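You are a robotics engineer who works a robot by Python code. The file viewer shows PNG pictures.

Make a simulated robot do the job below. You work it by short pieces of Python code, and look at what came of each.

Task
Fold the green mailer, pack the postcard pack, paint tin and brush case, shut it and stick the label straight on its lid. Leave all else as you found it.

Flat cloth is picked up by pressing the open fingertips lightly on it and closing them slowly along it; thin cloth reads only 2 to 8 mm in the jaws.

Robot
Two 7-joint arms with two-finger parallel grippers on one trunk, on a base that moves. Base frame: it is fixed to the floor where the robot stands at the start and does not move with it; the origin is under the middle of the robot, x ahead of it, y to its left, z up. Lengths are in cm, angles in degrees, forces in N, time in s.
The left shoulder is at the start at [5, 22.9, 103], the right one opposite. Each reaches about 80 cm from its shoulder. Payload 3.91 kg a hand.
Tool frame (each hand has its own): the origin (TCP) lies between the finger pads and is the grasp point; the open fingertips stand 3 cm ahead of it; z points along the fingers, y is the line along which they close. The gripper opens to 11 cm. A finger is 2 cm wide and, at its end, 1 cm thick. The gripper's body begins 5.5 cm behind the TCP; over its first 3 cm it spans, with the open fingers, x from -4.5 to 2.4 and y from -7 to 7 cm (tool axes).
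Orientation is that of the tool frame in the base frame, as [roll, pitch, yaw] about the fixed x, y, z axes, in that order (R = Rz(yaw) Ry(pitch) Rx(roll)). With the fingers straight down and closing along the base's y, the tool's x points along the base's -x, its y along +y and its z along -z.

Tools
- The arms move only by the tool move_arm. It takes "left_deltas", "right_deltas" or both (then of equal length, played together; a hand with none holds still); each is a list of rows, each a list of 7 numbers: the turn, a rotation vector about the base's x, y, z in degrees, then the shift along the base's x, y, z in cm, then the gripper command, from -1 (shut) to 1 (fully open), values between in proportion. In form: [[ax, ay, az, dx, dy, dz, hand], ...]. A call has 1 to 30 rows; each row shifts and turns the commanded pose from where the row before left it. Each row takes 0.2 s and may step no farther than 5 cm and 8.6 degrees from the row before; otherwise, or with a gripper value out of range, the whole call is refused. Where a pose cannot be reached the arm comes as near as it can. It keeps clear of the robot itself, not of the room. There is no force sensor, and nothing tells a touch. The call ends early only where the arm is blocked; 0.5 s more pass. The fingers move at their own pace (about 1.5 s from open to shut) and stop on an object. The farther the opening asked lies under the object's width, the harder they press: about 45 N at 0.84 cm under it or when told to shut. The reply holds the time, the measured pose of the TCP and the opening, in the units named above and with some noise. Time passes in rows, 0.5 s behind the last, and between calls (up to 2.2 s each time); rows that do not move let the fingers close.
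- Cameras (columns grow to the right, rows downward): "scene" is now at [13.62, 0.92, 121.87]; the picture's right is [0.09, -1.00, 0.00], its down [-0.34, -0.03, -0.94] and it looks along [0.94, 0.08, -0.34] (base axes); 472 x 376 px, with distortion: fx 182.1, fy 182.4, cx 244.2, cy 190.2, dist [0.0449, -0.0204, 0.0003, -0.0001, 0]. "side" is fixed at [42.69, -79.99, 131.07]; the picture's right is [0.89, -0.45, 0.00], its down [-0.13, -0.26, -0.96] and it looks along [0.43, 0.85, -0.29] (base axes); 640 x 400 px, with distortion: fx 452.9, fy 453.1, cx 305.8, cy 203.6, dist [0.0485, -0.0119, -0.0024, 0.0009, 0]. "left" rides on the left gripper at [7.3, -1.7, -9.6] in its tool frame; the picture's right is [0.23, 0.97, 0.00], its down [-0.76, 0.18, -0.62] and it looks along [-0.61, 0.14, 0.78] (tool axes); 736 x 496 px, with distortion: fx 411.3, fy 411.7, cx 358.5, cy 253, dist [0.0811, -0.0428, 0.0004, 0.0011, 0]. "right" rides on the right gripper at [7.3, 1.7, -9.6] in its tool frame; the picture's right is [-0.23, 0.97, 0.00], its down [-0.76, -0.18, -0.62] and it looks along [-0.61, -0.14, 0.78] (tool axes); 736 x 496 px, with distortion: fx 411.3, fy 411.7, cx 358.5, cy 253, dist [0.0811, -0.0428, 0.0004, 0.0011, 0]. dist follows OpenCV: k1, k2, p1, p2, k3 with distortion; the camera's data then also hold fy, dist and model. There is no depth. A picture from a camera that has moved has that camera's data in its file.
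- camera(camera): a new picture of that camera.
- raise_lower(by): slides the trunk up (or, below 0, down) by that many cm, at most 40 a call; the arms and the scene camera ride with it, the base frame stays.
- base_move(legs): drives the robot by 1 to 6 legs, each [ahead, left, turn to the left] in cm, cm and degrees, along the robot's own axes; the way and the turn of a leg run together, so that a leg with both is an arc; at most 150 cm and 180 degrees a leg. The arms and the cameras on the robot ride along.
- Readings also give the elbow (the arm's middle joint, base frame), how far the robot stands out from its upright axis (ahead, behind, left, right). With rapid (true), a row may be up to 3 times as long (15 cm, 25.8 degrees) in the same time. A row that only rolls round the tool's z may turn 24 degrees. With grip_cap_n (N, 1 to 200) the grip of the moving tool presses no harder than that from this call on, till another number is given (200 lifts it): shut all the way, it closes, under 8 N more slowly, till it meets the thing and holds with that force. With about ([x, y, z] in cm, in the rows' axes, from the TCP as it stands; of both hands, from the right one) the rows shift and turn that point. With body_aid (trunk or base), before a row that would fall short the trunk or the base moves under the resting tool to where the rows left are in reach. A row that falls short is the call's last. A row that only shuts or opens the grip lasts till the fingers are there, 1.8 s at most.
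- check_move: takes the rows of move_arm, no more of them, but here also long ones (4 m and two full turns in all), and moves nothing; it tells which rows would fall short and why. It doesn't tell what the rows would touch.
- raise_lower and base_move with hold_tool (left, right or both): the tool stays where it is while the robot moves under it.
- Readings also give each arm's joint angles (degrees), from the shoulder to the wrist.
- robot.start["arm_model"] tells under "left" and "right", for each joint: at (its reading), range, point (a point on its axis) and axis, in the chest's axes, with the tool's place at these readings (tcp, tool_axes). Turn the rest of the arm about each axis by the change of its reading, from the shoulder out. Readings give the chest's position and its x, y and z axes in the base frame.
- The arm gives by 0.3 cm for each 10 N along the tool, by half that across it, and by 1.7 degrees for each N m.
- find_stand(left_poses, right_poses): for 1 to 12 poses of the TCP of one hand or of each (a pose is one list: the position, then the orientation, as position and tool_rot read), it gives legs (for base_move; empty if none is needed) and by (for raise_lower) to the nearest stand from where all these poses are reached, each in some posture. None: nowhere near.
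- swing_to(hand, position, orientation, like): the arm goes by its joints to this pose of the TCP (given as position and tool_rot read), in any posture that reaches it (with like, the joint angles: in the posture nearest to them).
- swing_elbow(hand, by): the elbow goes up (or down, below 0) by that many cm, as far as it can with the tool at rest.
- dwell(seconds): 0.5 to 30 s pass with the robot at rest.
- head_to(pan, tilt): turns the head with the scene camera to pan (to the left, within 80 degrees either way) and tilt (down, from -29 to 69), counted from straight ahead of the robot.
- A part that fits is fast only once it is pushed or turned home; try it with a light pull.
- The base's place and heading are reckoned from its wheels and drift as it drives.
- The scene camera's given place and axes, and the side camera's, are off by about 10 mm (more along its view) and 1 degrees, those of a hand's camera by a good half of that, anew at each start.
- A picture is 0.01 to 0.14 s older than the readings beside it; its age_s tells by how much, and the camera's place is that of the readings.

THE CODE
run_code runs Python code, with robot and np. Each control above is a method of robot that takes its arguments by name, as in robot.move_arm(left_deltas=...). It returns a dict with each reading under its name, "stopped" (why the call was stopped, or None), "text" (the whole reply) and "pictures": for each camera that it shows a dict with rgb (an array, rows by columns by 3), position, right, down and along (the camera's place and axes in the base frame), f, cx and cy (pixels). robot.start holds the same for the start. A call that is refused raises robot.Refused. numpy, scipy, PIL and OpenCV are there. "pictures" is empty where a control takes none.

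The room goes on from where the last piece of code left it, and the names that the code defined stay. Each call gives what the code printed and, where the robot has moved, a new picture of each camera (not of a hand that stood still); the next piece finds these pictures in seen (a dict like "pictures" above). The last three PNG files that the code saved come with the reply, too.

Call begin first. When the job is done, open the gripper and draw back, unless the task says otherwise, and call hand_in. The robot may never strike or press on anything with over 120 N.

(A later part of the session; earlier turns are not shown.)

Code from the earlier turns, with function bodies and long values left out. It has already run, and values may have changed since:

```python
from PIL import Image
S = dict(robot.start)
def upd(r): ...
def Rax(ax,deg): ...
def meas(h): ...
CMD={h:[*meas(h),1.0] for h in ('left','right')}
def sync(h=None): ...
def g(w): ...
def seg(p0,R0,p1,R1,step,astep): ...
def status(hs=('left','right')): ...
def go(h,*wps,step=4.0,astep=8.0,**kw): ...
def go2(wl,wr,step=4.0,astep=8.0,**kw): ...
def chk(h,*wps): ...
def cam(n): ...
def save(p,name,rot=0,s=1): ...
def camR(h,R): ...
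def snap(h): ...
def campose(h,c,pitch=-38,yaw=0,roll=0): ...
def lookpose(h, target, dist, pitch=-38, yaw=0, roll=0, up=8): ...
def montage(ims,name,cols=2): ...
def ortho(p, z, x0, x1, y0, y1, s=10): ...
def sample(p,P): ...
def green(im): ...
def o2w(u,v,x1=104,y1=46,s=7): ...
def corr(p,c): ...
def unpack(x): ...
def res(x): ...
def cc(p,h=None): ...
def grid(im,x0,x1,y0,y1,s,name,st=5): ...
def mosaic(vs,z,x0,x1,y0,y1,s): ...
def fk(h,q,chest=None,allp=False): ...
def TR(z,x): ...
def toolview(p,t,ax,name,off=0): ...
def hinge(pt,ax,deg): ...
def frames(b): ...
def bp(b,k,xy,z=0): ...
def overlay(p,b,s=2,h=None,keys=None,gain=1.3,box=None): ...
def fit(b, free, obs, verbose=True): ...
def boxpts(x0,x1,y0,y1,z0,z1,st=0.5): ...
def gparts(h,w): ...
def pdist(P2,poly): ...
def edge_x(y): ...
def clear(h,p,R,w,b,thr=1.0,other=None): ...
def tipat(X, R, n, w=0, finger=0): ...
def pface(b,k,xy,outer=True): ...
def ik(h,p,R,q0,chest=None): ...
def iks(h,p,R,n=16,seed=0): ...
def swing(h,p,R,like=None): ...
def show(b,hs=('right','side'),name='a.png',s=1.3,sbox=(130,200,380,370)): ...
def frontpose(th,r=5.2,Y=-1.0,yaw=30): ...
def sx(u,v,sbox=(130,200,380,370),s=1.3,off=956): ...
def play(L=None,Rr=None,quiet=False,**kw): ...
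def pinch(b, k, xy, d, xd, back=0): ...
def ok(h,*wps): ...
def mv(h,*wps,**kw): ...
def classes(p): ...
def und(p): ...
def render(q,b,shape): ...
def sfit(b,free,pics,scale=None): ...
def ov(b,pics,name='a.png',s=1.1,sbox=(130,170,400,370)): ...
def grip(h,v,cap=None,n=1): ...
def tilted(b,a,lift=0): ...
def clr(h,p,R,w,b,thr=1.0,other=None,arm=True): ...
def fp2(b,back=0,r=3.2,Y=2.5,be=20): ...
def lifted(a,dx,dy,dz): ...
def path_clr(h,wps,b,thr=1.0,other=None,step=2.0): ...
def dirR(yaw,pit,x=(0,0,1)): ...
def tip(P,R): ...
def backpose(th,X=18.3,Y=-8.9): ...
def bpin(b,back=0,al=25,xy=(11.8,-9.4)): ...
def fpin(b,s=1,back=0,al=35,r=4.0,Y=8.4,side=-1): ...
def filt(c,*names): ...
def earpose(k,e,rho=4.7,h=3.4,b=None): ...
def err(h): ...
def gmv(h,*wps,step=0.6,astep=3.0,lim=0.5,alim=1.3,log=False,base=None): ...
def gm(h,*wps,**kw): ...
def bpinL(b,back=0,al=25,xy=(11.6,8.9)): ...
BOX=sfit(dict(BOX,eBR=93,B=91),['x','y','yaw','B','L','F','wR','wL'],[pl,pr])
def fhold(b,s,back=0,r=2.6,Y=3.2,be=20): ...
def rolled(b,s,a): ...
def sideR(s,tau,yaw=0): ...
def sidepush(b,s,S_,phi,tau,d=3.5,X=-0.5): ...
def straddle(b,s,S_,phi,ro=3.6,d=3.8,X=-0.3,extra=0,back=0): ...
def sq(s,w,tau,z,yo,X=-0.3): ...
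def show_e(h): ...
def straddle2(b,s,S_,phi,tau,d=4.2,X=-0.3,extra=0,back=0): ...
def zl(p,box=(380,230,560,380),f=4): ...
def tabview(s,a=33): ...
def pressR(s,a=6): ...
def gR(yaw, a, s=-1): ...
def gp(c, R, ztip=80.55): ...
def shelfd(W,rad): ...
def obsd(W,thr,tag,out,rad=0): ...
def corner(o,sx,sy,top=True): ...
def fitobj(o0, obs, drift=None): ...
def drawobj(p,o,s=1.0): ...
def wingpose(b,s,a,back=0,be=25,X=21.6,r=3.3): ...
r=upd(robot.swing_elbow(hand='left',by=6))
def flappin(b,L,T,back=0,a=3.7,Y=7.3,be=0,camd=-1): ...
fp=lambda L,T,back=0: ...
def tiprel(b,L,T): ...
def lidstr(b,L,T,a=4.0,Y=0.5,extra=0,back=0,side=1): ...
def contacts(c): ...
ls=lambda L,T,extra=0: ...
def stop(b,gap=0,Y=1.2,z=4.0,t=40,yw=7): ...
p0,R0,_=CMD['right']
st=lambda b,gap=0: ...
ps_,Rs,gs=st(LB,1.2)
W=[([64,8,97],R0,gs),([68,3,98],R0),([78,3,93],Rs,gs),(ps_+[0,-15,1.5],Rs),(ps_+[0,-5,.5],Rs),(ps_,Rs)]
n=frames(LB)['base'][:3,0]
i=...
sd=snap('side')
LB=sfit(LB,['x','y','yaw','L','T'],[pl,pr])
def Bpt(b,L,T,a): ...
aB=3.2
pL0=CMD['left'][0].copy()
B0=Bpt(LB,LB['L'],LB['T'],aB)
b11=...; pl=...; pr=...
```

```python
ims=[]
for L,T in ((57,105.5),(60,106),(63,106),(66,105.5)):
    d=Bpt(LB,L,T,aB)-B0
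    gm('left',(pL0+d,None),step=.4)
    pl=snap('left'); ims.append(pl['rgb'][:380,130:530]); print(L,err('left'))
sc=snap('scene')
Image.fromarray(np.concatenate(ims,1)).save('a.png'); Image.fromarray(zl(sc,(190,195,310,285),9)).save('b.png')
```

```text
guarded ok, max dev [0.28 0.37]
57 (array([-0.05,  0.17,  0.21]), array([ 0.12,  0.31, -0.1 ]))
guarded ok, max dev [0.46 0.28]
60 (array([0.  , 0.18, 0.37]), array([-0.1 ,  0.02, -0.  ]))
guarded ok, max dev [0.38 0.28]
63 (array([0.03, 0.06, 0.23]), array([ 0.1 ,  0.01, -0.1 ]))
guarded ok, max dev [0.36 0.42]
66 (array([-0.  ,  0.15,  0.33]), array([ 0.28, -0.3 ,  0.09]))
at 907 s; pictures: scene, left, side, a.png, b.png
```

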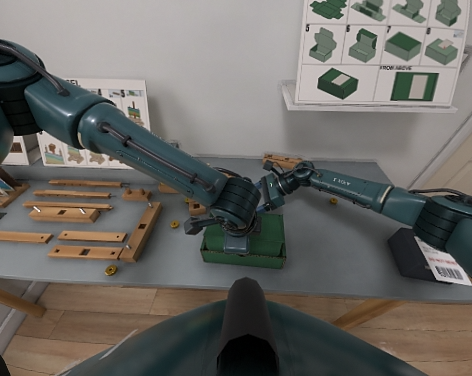

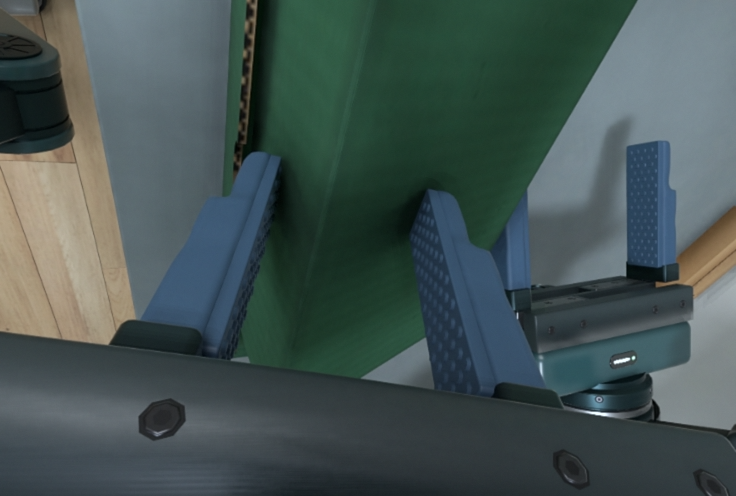

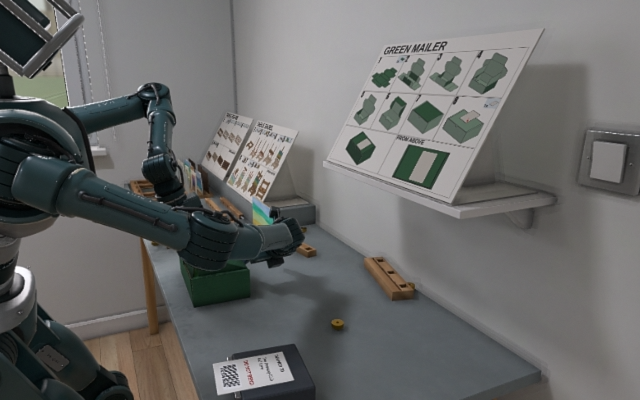

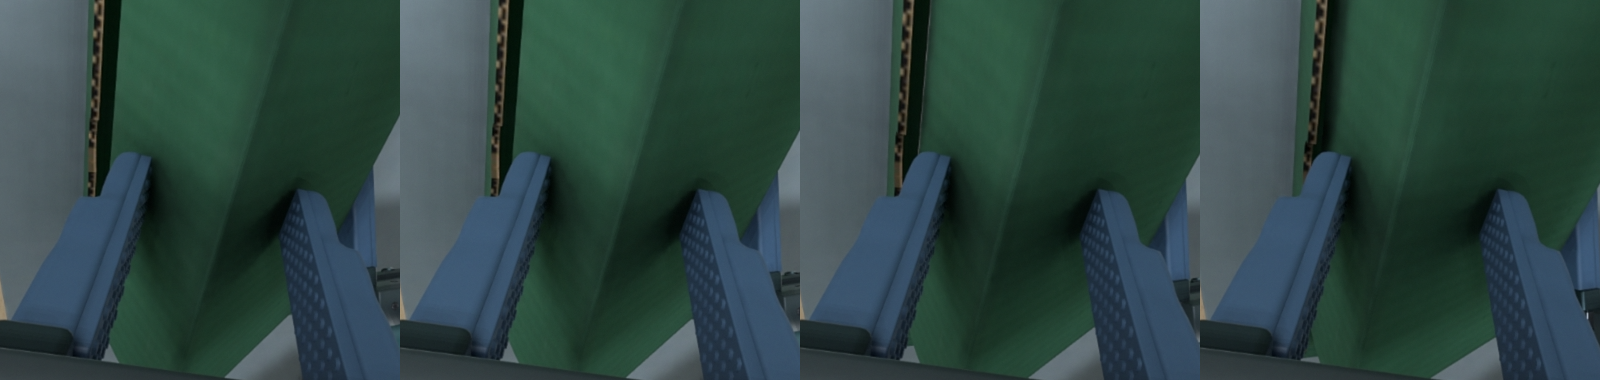

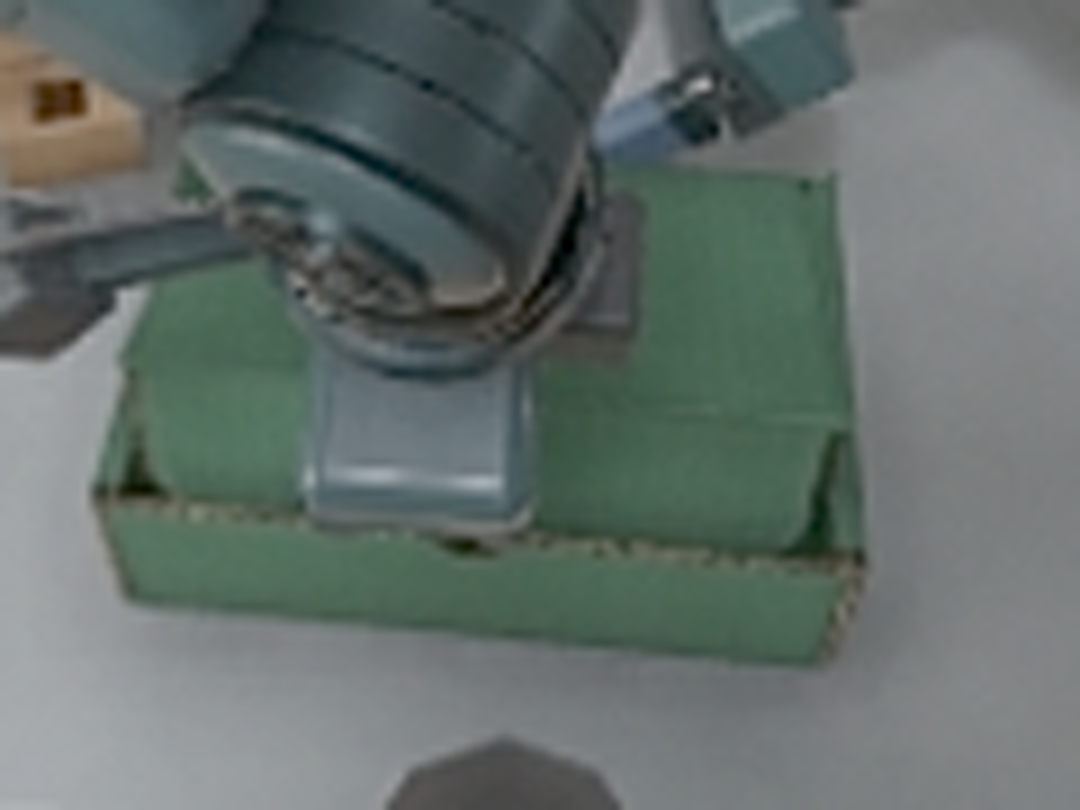

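```python
d=Bpt(LB,69,104,aB)-B0; gm('left',(pL0+d,None),step=.4)
pl=snap('left'); pr=snap('right')
b12=sfit(dict(LB,L=69,T=103),['L'],[pl,pr]); print(np.round(contacts(b12),2))
ov(b12,[pl,pr])
```

```text
guarded ok, max dev [0.45 0.35]
{'L': 75.12} cost 2.6
[[22.83  1.91 -0.91]
 [28.32  1.87 -0.44]]
at 908 s; pictures: scene, left, side, a.png
```

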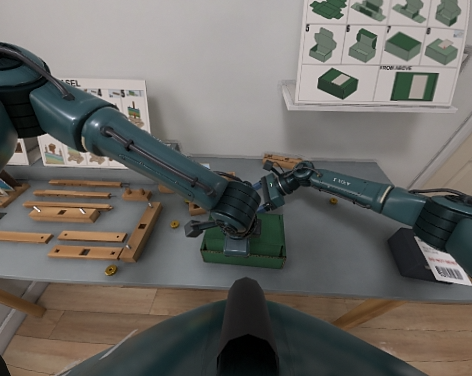

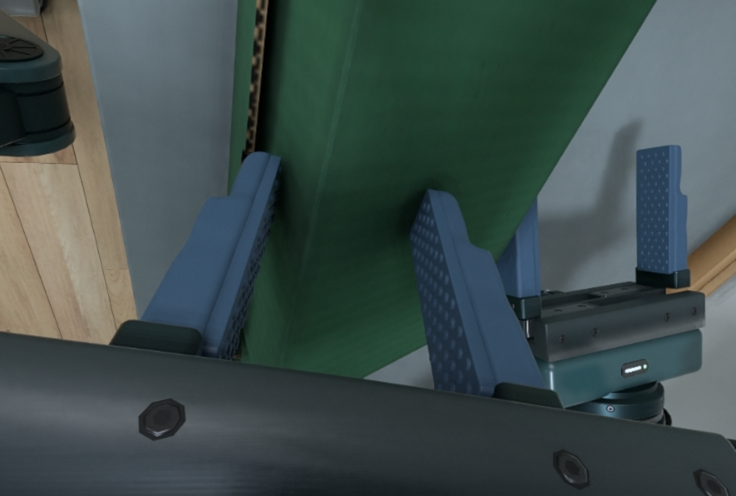

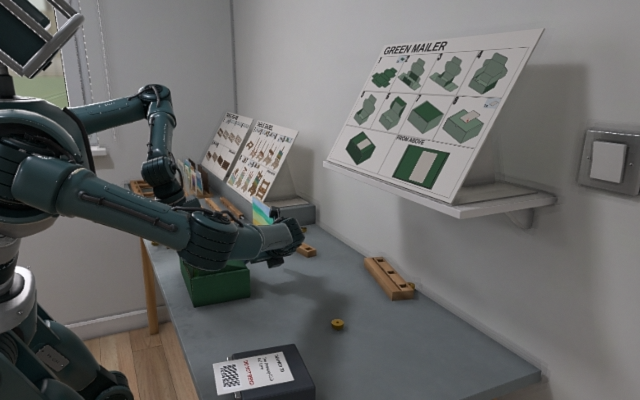

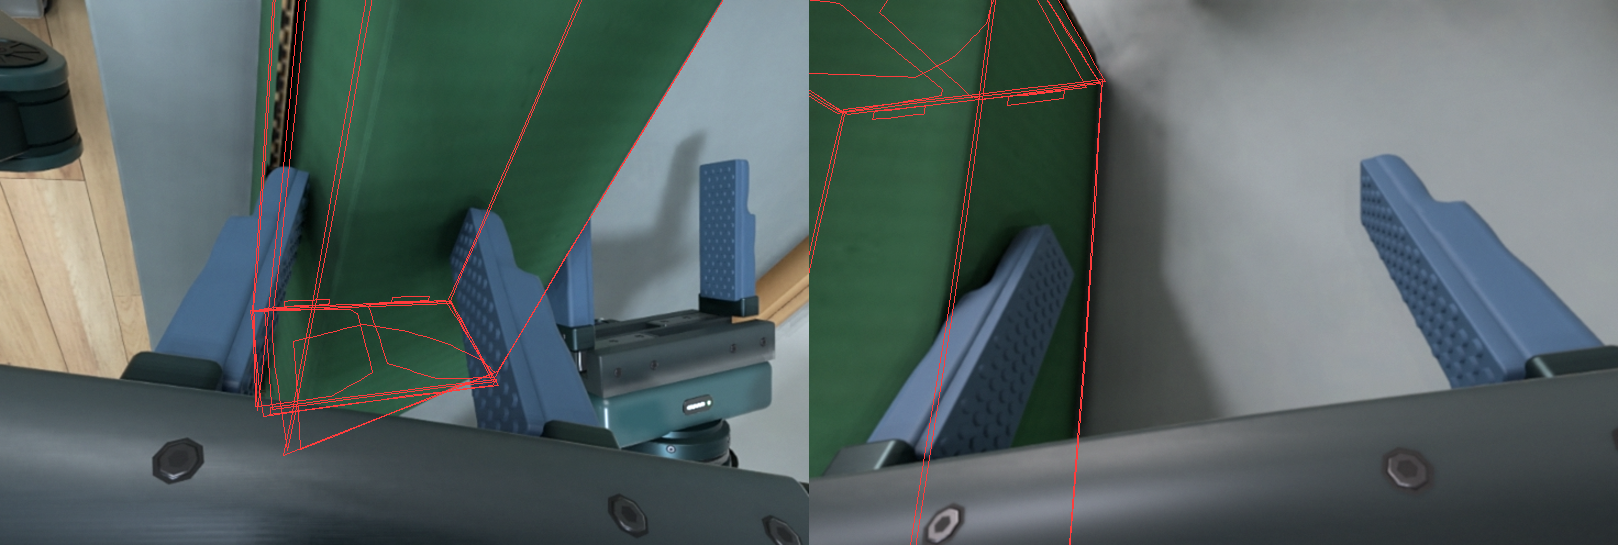

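```python
p,R,_=CMD['left']; w0=S['left_grip_width']
go('left',(p+R[:,1]*.35,R,g(w0+.7)),quiet=True); go('left',(p+R[:,1]*.95,R,g(w0+1.9)),quiet=True); grip('left',g(w0+1.9),cap=30)
pA0=CMD['left'][0].copy(); Apt=lambda L: bp(dict(LB,L=L),'L',(22.9,1.9),-.205)
pm,Rm=meas('left'); Areal=pm+Rm@[0,S['left_grip_width']/2,3]; print(Areal,Apt(70),Apt(88.3))
ims=[snap('left')['rgb'][:380,130:530]]
for L in (75,80,84):
    gm('left',(pA0+Apt(L)-Apt(70),None),step=.45); print(L,err('left'))
    ims.append(snap('left')['rgb'][:380,130:530])
Image.fromarray(np.concatenate(ims,1)).save('a.png')
```

```text
left width 6.58
[70.21 26.88 90.55] [68.38 27.03 90.37] [67.88 27.07 87.49]
guarded ok, max dev [0.33 0.45]
75 (array([0.02, 0.21, 0.25]), array([ 0.32,  0.29, -0.1 ]))
guarded ok, max dev [0.5  0.32]
80 (array([0.01, 0.1 , 0.49]), array([ 0.31,  0.1 , -0.  ]))
GUARD at row 0 of 2 left [0.04 0.05 0.74] [ 0.42  0.29 -0.1 ]
Traceback (most recent call last):
  File "code189", line 7, in <module>
    gm('left',(pA0+Apt(L)-Apt(70),None),step=.45); print(L,err('left'))
    ~~^^^^^^^^^^^^^^^^^^^^^^^^^^^^^^^^^^^^^^^^^^^
  File "code70", line 5, in gm
    if not gmv(h,*wps,base=Z0,**kw): raise RuntimeError('guard')
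                                     ^^^^^^^^^^^^^^^^^^^^^^^^^^^
RuntimeError: guard
at 913 s; pictures: scene, left, side
```

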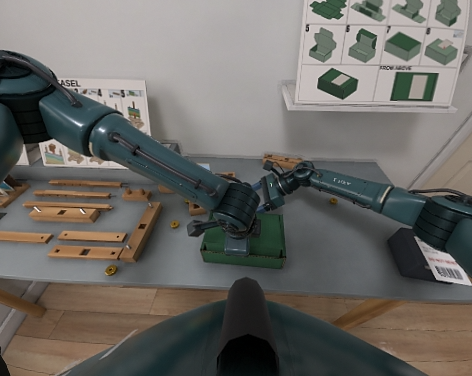

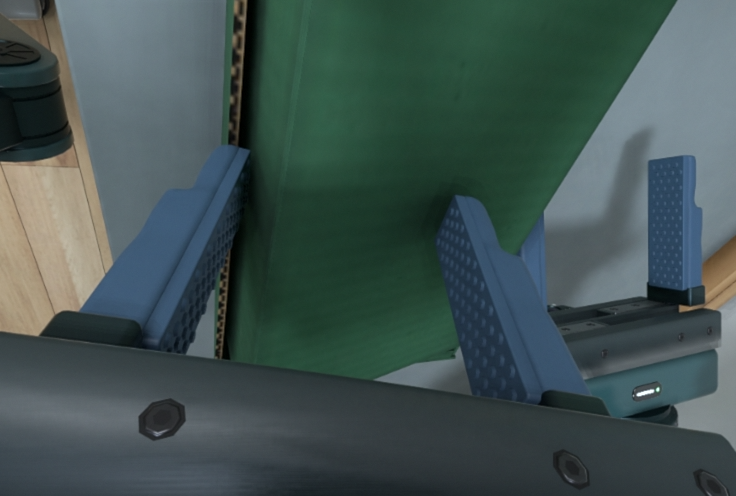

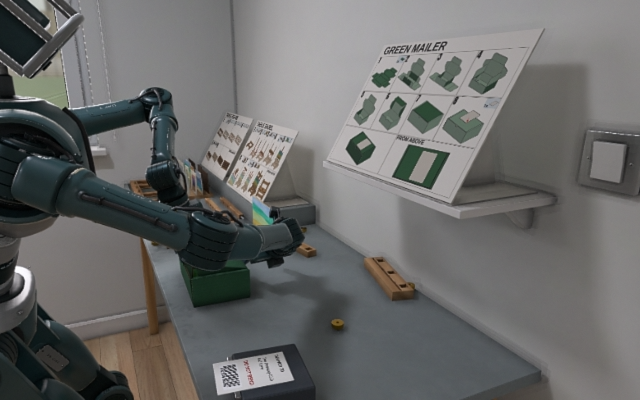

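```python
p,R,gg=CMD['left']; w=S['left_grip_width']
go('left',(p+[0,0,.5],R))
p=CMD['left'][0]; Apos=p+R@[0,w/2,3]
Rv=Rax('z',-4.3)@Rax('y',-3)@TR([0,0,-1],[0,1,0]); print(Rv[:,2],Rv[:,1],Apos)
fromA=lambda A_,R_: (np.array(A_)-R_@[0,w/2,3],R_)
Rm=Rax('z',-4.3)@Rax('y',-10)@TR([0,0,-1],[0,1,0])
gm('left',fromA(Apos,Rm),fromA(Apos,Rv),step=.6,astep=4)
n=frames(LB)['base'][:3,0]
A1=Apos-n*1.9+[0,0,.3]
gm('left',fromA(A1,Rv),step=.5)
pm,Rm=meas('left'); print(pm+Rm@[0,w/2,3],pm+Rm@[0,-w/2,3],bp(LB,'F',(-13.73,1.9),-.205))
status(['left'])
```

```text
left pos [65.93 27.16 91.29] rpy [162.3  -0.4  85.9] w 6.54 err [0.1  0.11 0.39] [ 0.44  0.49 -0.1 ] J [103.2, 11.6, -117.7, 118.8, 70.9, -66.8, 18.1] elb [64.55, 53.51, 123.62]
[ 0.05 -0.   -1.  ] [ 1.   -0.07  0.05] [69.85 26.77 89.07]
guarded ok, max dev [0.29 0.37]
guarded ok, max dev [0.19 0.46]
[68.07 26.91 89.43] [61.58 27.39 89.06] [63.36 27.43 87.35]
left pos [64.66 27.16 92.24] rpy [176.8  -0.1  85.8] w 6.54 err [ 0.1  -0.01  0.05] [ 0.08 -0.21  0.1 ] J [101.8, 14.3, -113.5, 113.4, 89.2, -66.9, 3.3] elb [64.43, 55.07, 123.23]
at 919 s; pictures: scene, left, side
```

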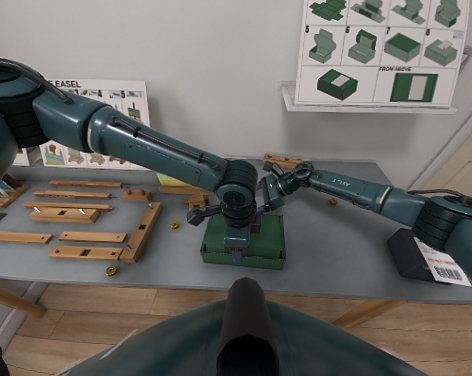

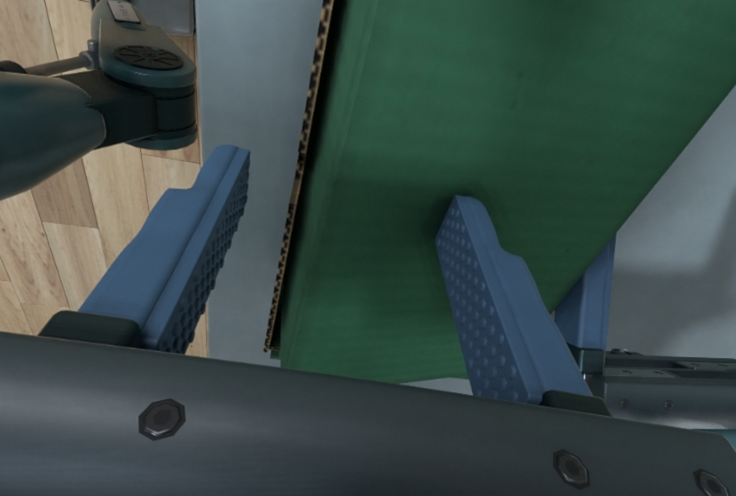

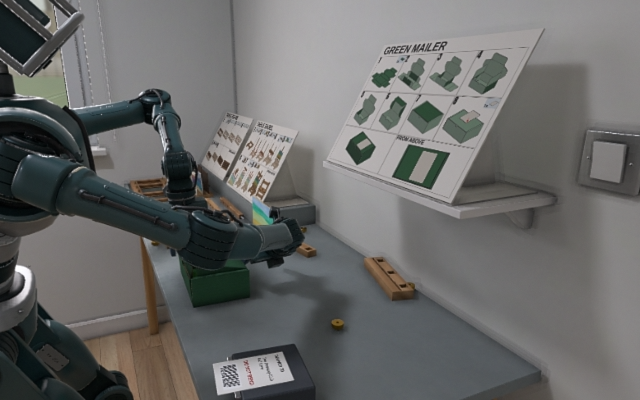

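```python
ims=[]
for z in (88.9,88.5,88.1,87.8,87.55,87.3,87.1,86.9):
    A2=np.array([A1[0]-.2*min(1,(89.4-z)/1.5),A1[1],z]); go('left',fromA(A2,Rv),quiet=True)
    pm,Rm=meas('left'); e=err('left'); print(z,(pm+Rm@[0,w/2,3]).round(2),e[0],e[1])
    if e[0][2]>.5: break
pl=snap('left'); pr=snap('right'); ov(dict(LB,L=88.3,T=88,wL=90,wR=90),[pl,pr])
```

```text
88.9 [67.96 26.96 89.02] [0.05 0.04 0.1 ] [-0.02 -0.3   0.1 ]
88.5 [68.   26.94 88.74] [0.14 0.01 0.22] [ 0.08 -0.31  0.2 ]
88.1 [67.93 26.9  88.23] [ 0.13 -0.02  0.11] [-0.02 -0.3   0.2 ]
87.8 [67.91 26.99 88.01] [0.13 0.07 0.18] [-0.03 -0.4   0.1 ]
87.55 [67.88 26.93 87.69] [0.1  0.01 0.11] [-0.03 -0.4   0.1 ]
87.3 [67.91 27.02 87.53] [0.13 0.1  0.2 ] [ 0.07 -0.41 -0.  ]
87.1 [67.89 27.06 87.43] [0.11 0.15 0.3 ] [-0.13 -0.39  0.1 ]
86.9 [67.9  26.9  86.98] [ 0.12 -0.02  0.06] [-0.02 -0.3   0.1 ]
at 923 s; pictures: scene, left, side, a.png
```

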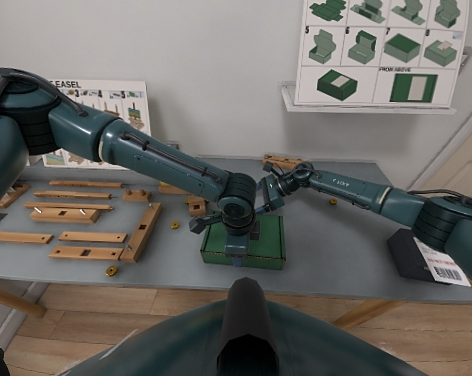

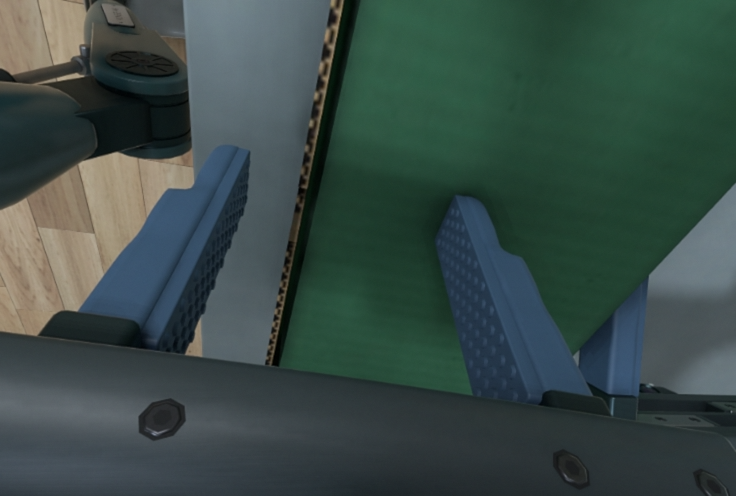

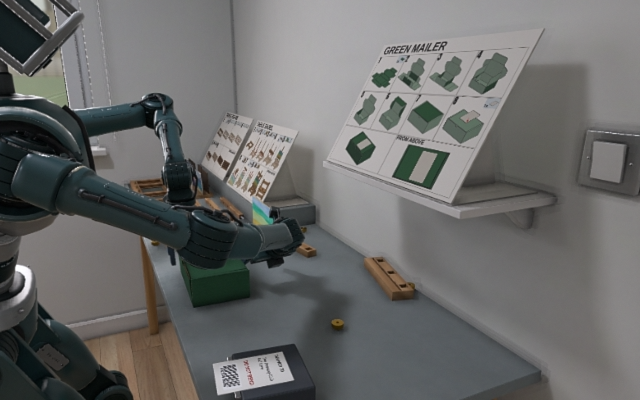

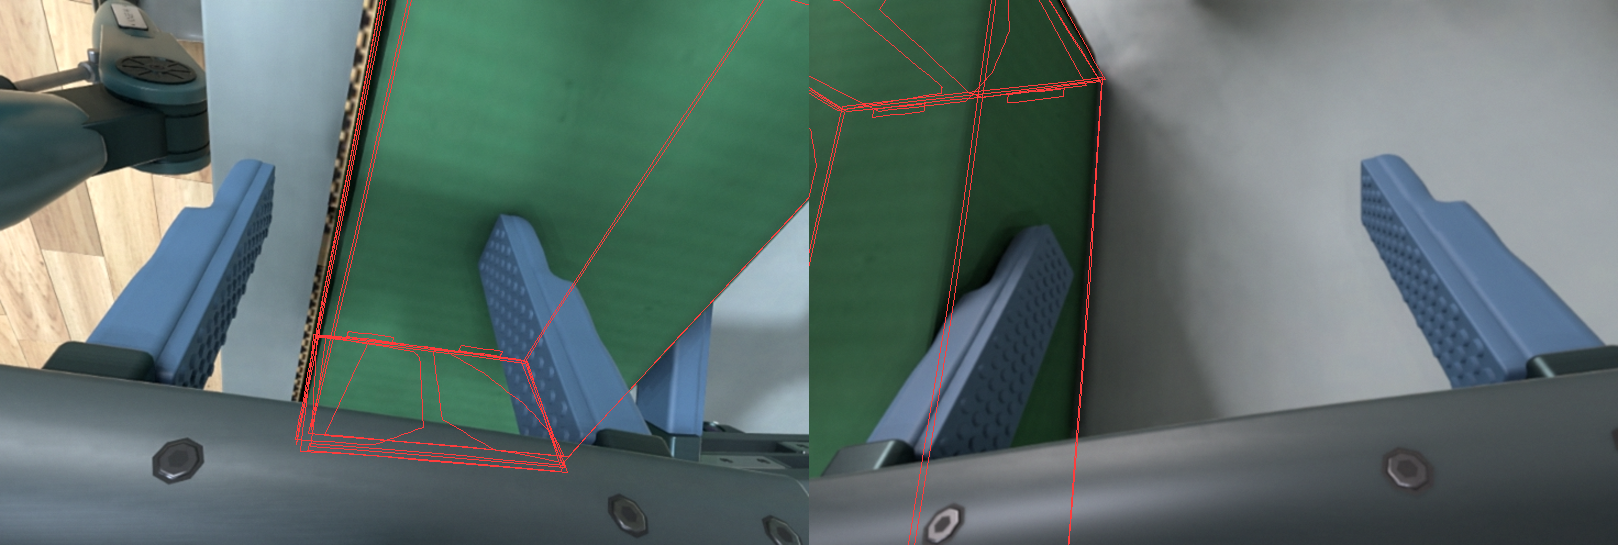

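```python
for z in (86.75,86.6,86.45):
    A2=np.array([A1[0]-.2,A1[1],z]); go('left',fromA(A2,Rv),quiet=True)
    pm,Rm=meas('left'); e=err('left'); print(z,(pm+Rm@[0,w/2,3]).round(2),e[0],e[1])
    if e[0][2]>.42: break
a0=snap('side')
gm('left',fromA([A1[0]-.2,A1[1],88.8],Rv),step=.35)
a1=snap('side')
gm('left',fromA([A1[0]-.2,A1[1],90.5],Rv),step=.6)
a2=snap('side'); pl=snap('left')
Image.fromarray(np.concatenate([zl(x,(165,235,275,315),5.5) for x in (a0,a1,a2)],1)).save('a.png')
```

```text
86.75 [67.9  26.9  86.96] [ 0.12 -0.02  0.18] [-0.03 -0.4   0.1 ]
86.6 [67.91 26.9  86.97] [ 0.11 -0.02  0.32] [-0.05 -0.7   0.2 ]
86.45 [67.88 27.07 86.97] [0.08 0.15 0.47] [-0.05 -0.7   0.1 ]
guarded ok, max dev [0.28 0.71]
guarded ok, max dev [0.26 0.41]
at 930 s; pictures: scene, left, side, a.png
```

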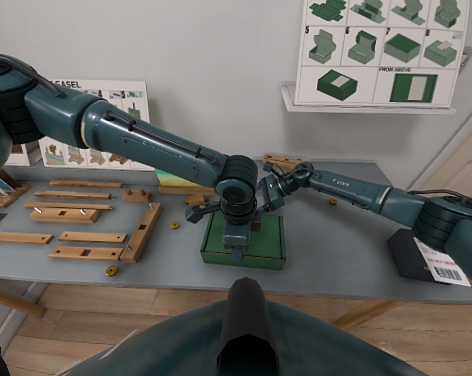

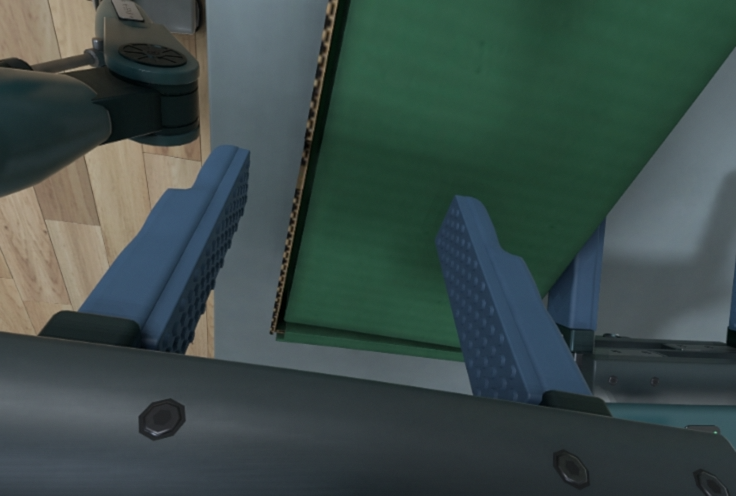

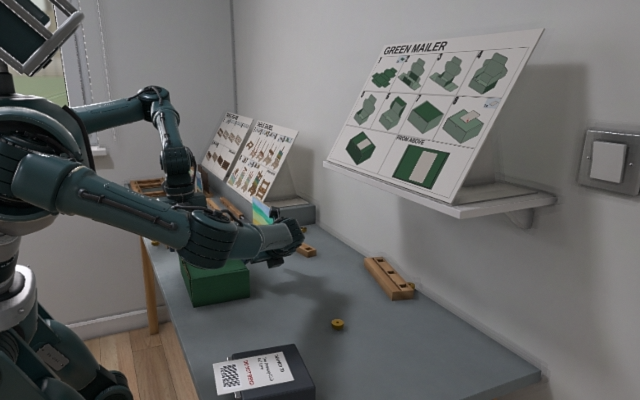

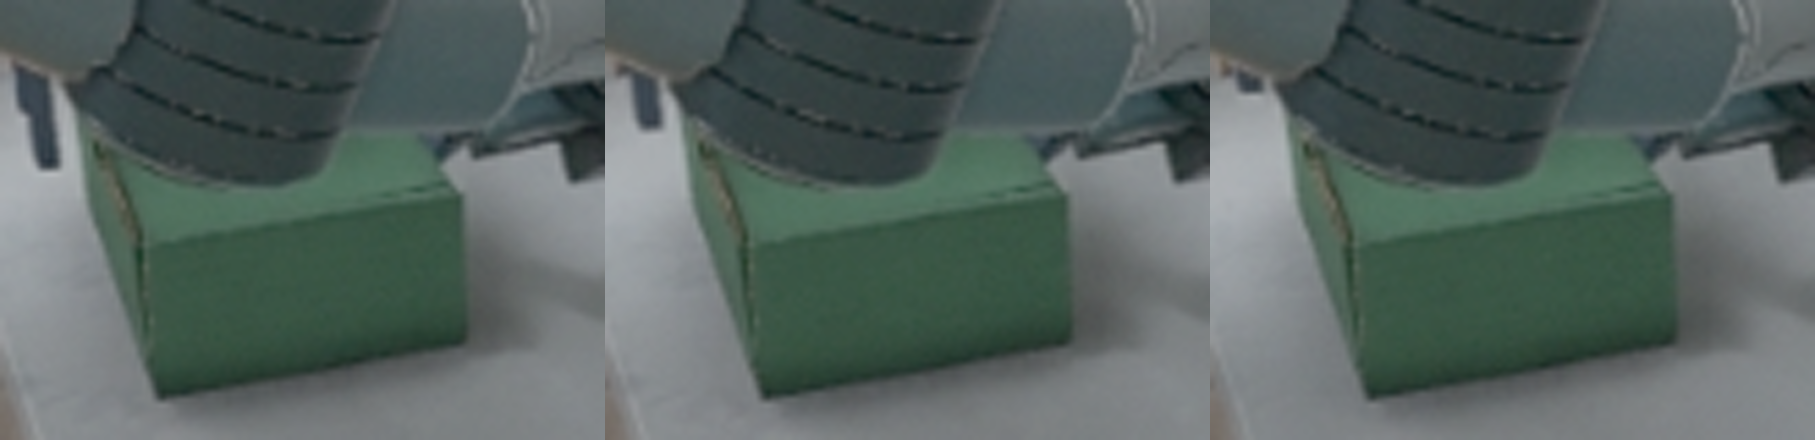

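```python
LB.update(L=91,T=87,wL=89,wR=89)
mv('left',(CMD['left'][0]+[-2.5,0,1],Rv,g(0))); grip('left',-1,cap=15)
pl=snap('left'); pr=snap('right'); sd=snap('side')
LB=sfit(dict(LB,F=85),['x','y','yaw','F'],[pl,pr,sd])
Rf=Rax('z',LB['yaw'])@TR([0,0,-1],[0,1,0]); n=frames(LB)['base'][:3,0]
def fpush(F,gap=0):
    P=bp(dict(LB,F=F),'F',(-13.73,3.2),-.205); return P-n*(1.05+gap)+[0,0,.9],Rf
gm('left',(fpush(LB['F'],1)[0]+[0,0,3],Rf),fpush(LB['F'],1),step=1.2)
a0=snap('left')
for F in (86,88,90,91.5,93):
    go('left',fpush(F),quiet=True); e=err('left'); print(F,e,err('right'))
    if np.linalg.norm(e[1])>1.1: break
a1=snap('left')
gm('left',fpush(86,.8),step=.4,alim=1.6); a2=snap('left')
Image.fromarray(np.concatenate([zl(x,(280,0,540,380),2.3) for x in (a0,a1,a2)],1)).save('a.png')
```

```text
left pos [61.77 27.22 94.46] rpy [176.9   0.1  85.9] w 3.62 err [-0.09  0.05  0.13] [-0.11 -0.09  0.2 ] J [105.7, 14.4, -111.7, 119.1, 92.1, -67.8, 7.7] elb [64.11, 54.97, 124.91]
left width 1.5
{'x': 70.22, 'y': 26.07, 'yaw': -4.85, 'F': 93.03} cost 7.4
guarded ok, max dev [0.38 0.51]
86 (array([-0.12,  0.08,  0.25]), array([ 0.07, -0.31, -0.25])) (array([-0.07,  0.03,  0.17]), array([ 0.01, -0.12,  0.06]))
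88 (array([-0.15,  0.06,  0.19]), array([ 0.07, -0.31, -0.25])) (array([-0.03, -0.  ,  0.16]), array([ 0.21, -0.11, -0.04]))
90 (array([-0.05,  0.12,  0.14]), array([ 0.07, -0.31, -0.35])) (array([ 0.02, -0.04,  0.04]), array([ 0.11, -0.11,  0.06]))
91.5 (array([-0.08,  0.23,  0.35]), array([ 0.18, -0.22, -0.35])) (array([ 0.06, -0.09,  0.05]), array([ 0.21, -0.11, -0.04]))
93 (array([-0.21,  0.24,  0.24]), array([ 0.11,  0.09, -0.25])) (array([ 0.19, -0.13,  0.13]), array([ 0.21, -0.16,  0.08]))
guarded ok, max dev [0.32 0.34]
at 943 s; pictures: scene, left, side, a.png
```

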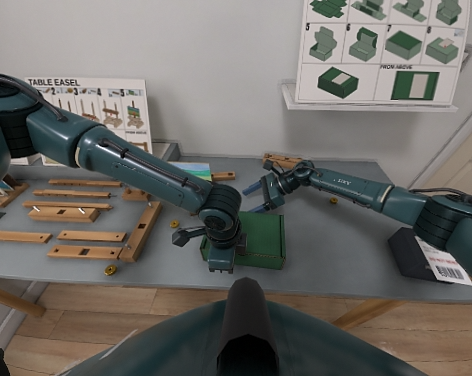

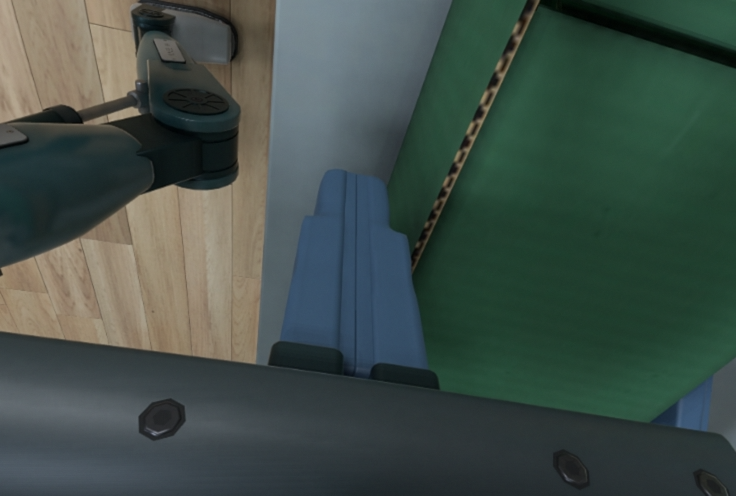

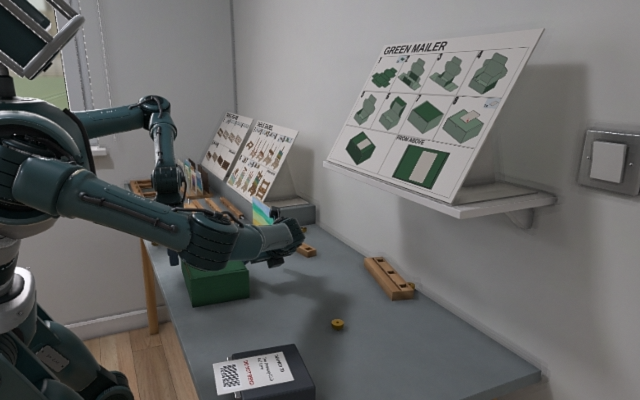

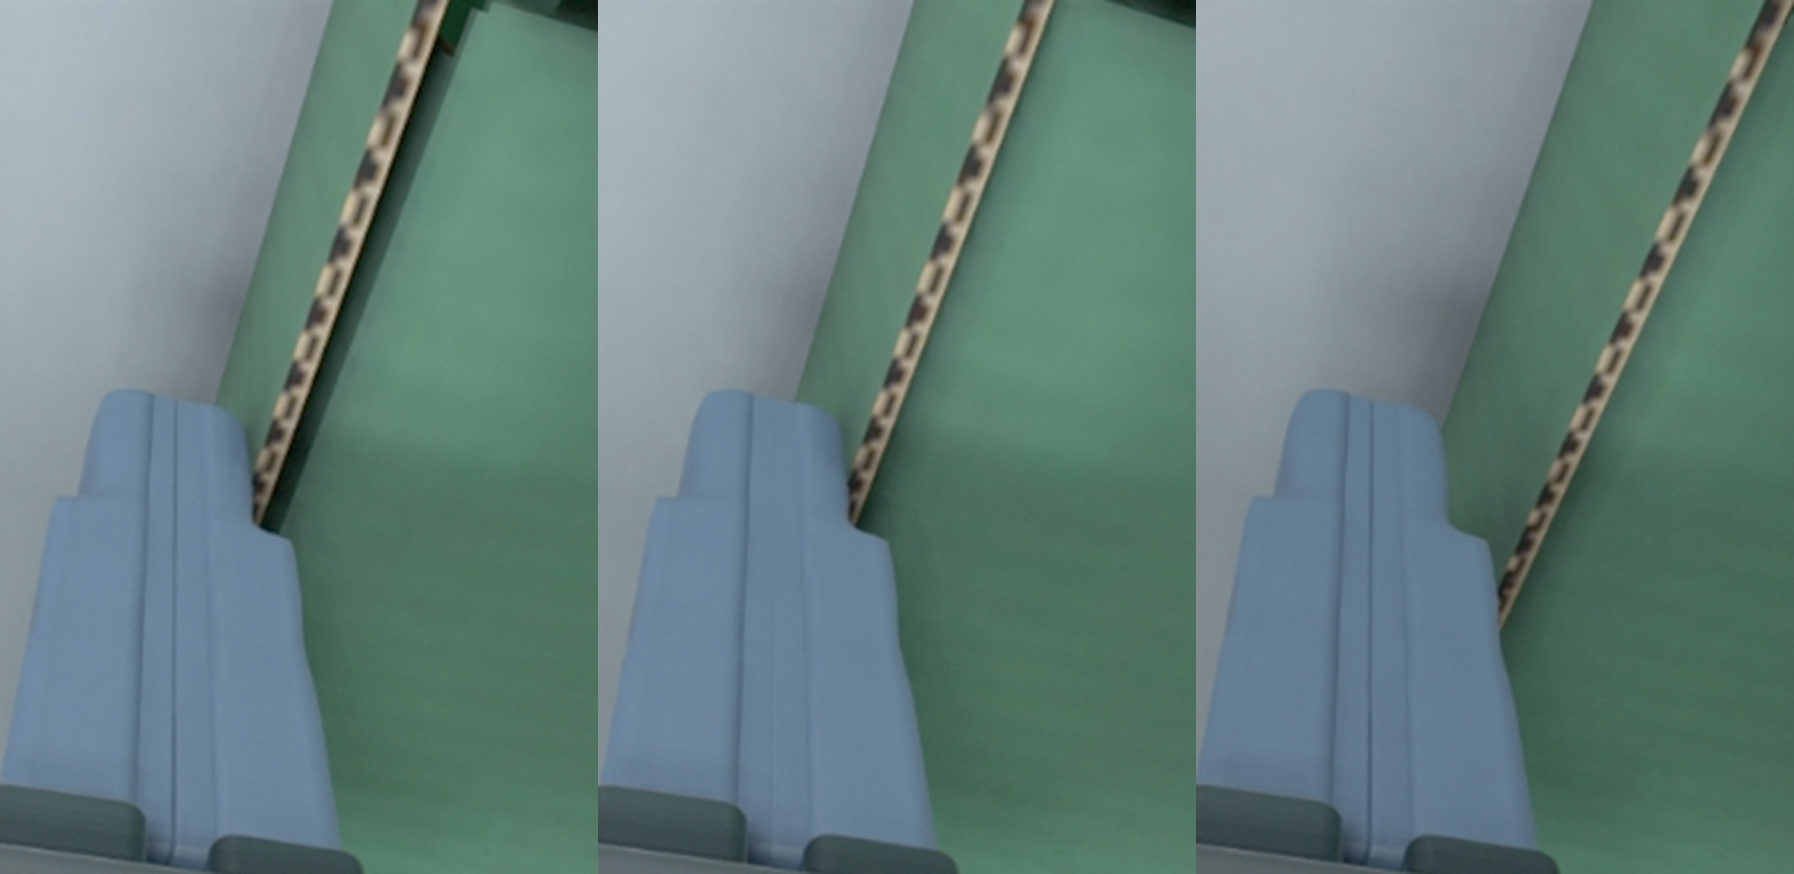

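```python
p,R,gg=CMD['left']; mv('left',(p+[-.5,0,6],R),([64,40,99],gR(-4,8,1),g(11)))
p,R,gg=CMD['right']
gm('right',(p+n*1.3,R),step=.7); mv('right',(p+n*1.3+[0,-6,2.5],R),(p+[0,-16,7],R),([72,3,98],R),step=3)
pl=snap('left'); pr=snap('right'); sd=snap('side'); sc=snap('scene')
LB=sfit(dict(LB,F=89,B=91),['x','y','yaw'],[pl,sd]); ov(LB,[pl,sd]); status()
Image.fromarray(zl(sc,(185,195,305,285),9)).save('b.png')
```

```text
left pos [63.99 40.32 99.29] rpy [-180.     8.2   85.9] w 7.82 err [-0.01  0.32  0.29] [-0.2   0.01 -0.1 ] J [110.3, 48.3, -111.4, 127.9, 99.8, -69.5, -18.6] elb [55.18, 70.94, 124.48]
guarded ok, max dev [0.4  0.34]
right pos [71.88  2.99 97.99] rpy [179.7 -54.   93.2] w 9.05 err [-0.12 -0.01 -0.01] [ 0.01 -0.18 -0.02] J [67.0, 70.8, -76.9, 100.6, -45.5, 64.2, -79.9] elb [45.75, -25.28, 113.14]
{'x': 70.31, 'y': 26.3, 'yaw': -6.17} cost 6.3
left pos [64.02 40.28 99.28] rpy [-179.9    7.7   85.9] w 11.01 err [0.02 0.28 0.28] [ 0.31  0.08 -0.11] J [110.3, 48.0, -111.4, 127.8, 99.7, -69.6, -18.2] elb [55.67, 70.79, 124.59]
right pos [71.88  2.99 97.99] rpy [179.7 -54.   93.2] w 9.05 err [-0.12 -0.01 -0.01] [ 0.01 -0.18 -0.02] J [67.0, 70.8, -76.9, 100.6, -45.5, 64.2, -79.9] elb [45.75, -25.28, 113.14]
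at 948 s; pictures: scene, right, left, side, a.png, b.png
```

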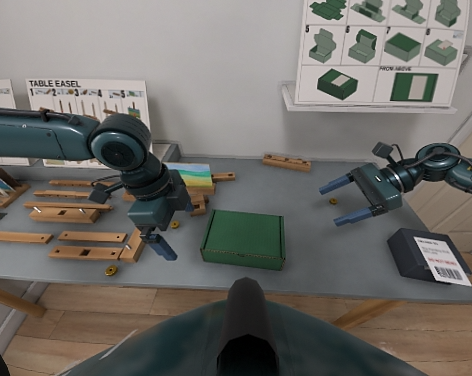

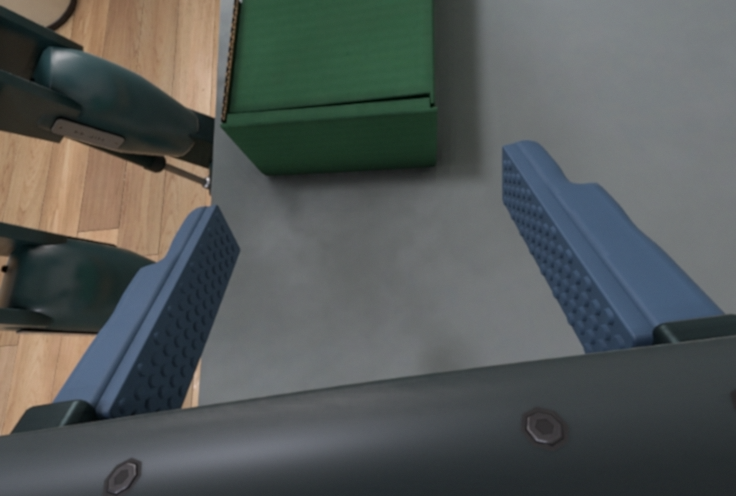

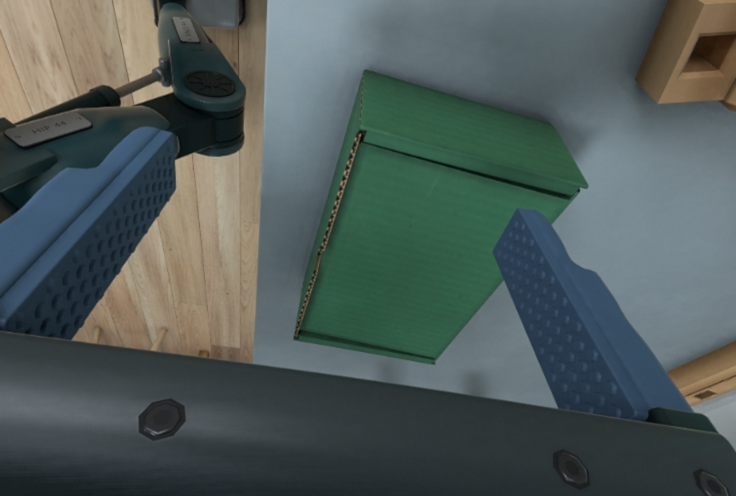

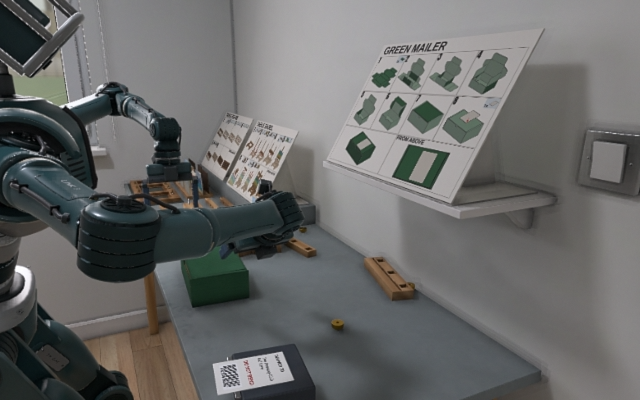

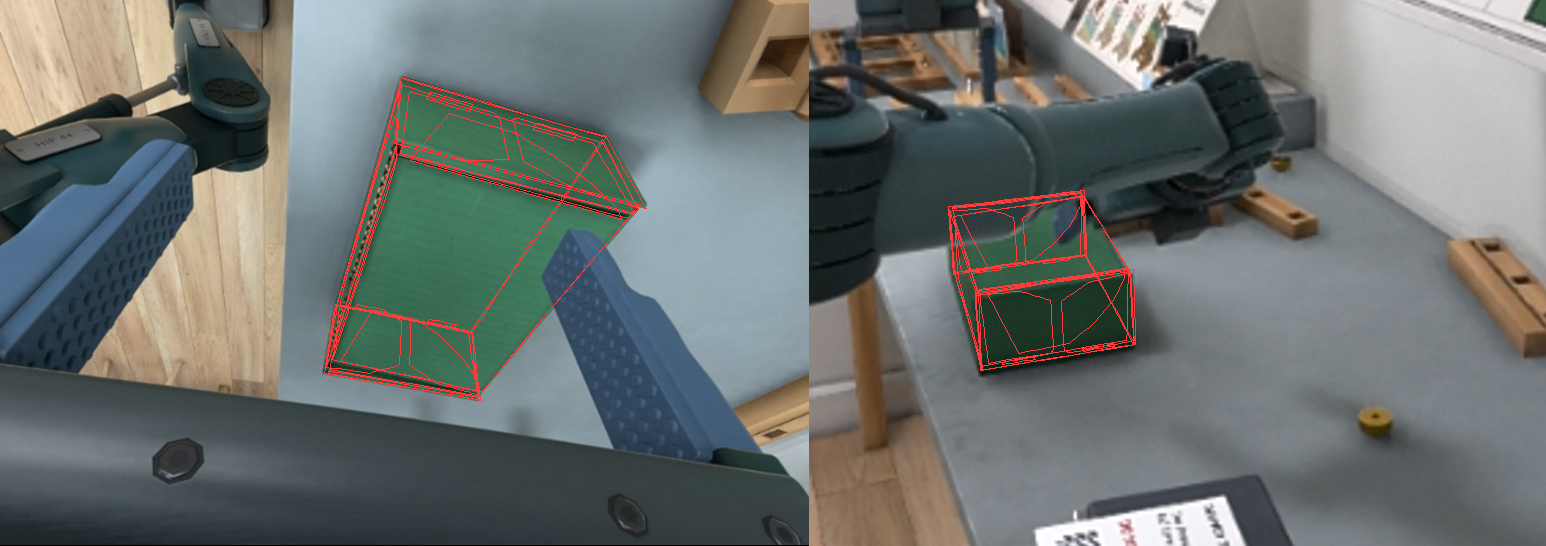

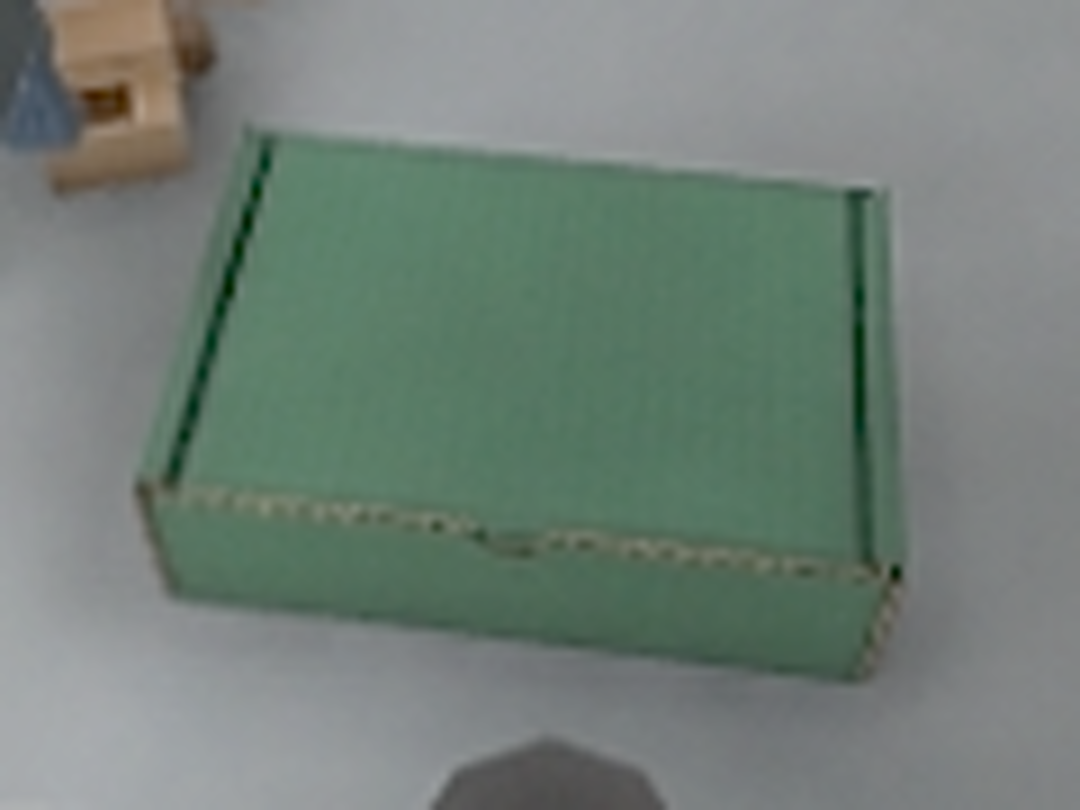

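```python
BOX.update(LB); BOX.update(y=25.9)
mv('left',([62,52,102],gR(0,8,1),g(3)))
p,R=campose('right',[66,2,112]); print(p,iks('right',p,R,4)[:1])
mv('right',(p,R,g(11)))
r=upd(robot.base_move(legs=[[-1,-25,0]])); print(r['stopped'],S['robot x, y, heading']); sync(); status()
upd(robot.head_to(pan=-15,tilt=45))
mv('right',campose('right',[62,-22,108]))
d1=snap('right')
Image.fromarray(ortho(cc(d1),87.0,52,76,-35,-11,36)).save('a.png')
```

```text
left pos [ 62.15  52.34 102.23] rpy [-179.9    7.8   89.7] w 8.9 err [0.15 0.34 0.23] [ 0.2   0.1  -0.31] J [117.7, 74.7, -112.0, 132.0, 103.0, -82.5, -34.8] elb [43.94, 78.65, 121.34]
[66.    2.01 99.82] []
right hand would fall short: row 1 (row 1: joint 4 at its end (1 is at the shoulder); short by 1.6 cm and 19.0 degrees; the last pose is in reach with the trunk moved by 10.0 cm; with body_aid the robot looks for a place from which the rows are in reach)
Traceback (most recent call last):
  File "code195", line 4, in <module>
    mv('right',(p,R,g(11)))
    ~~^^^^^^^^^^^^^^^^^^^^^
  File "code33", line 3, in mv
    if not ok(h,*wps): raise RuntimeError('not in reach, nothing moved')
                       ^^^^^^^^^^^^^^^^^^^^^^^^^^^^^^^^^^^^^^^^^^^^^^^^^
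RuntimeError: not in reach, nothing moved
at 951 s; pictures: scene, left, side
```

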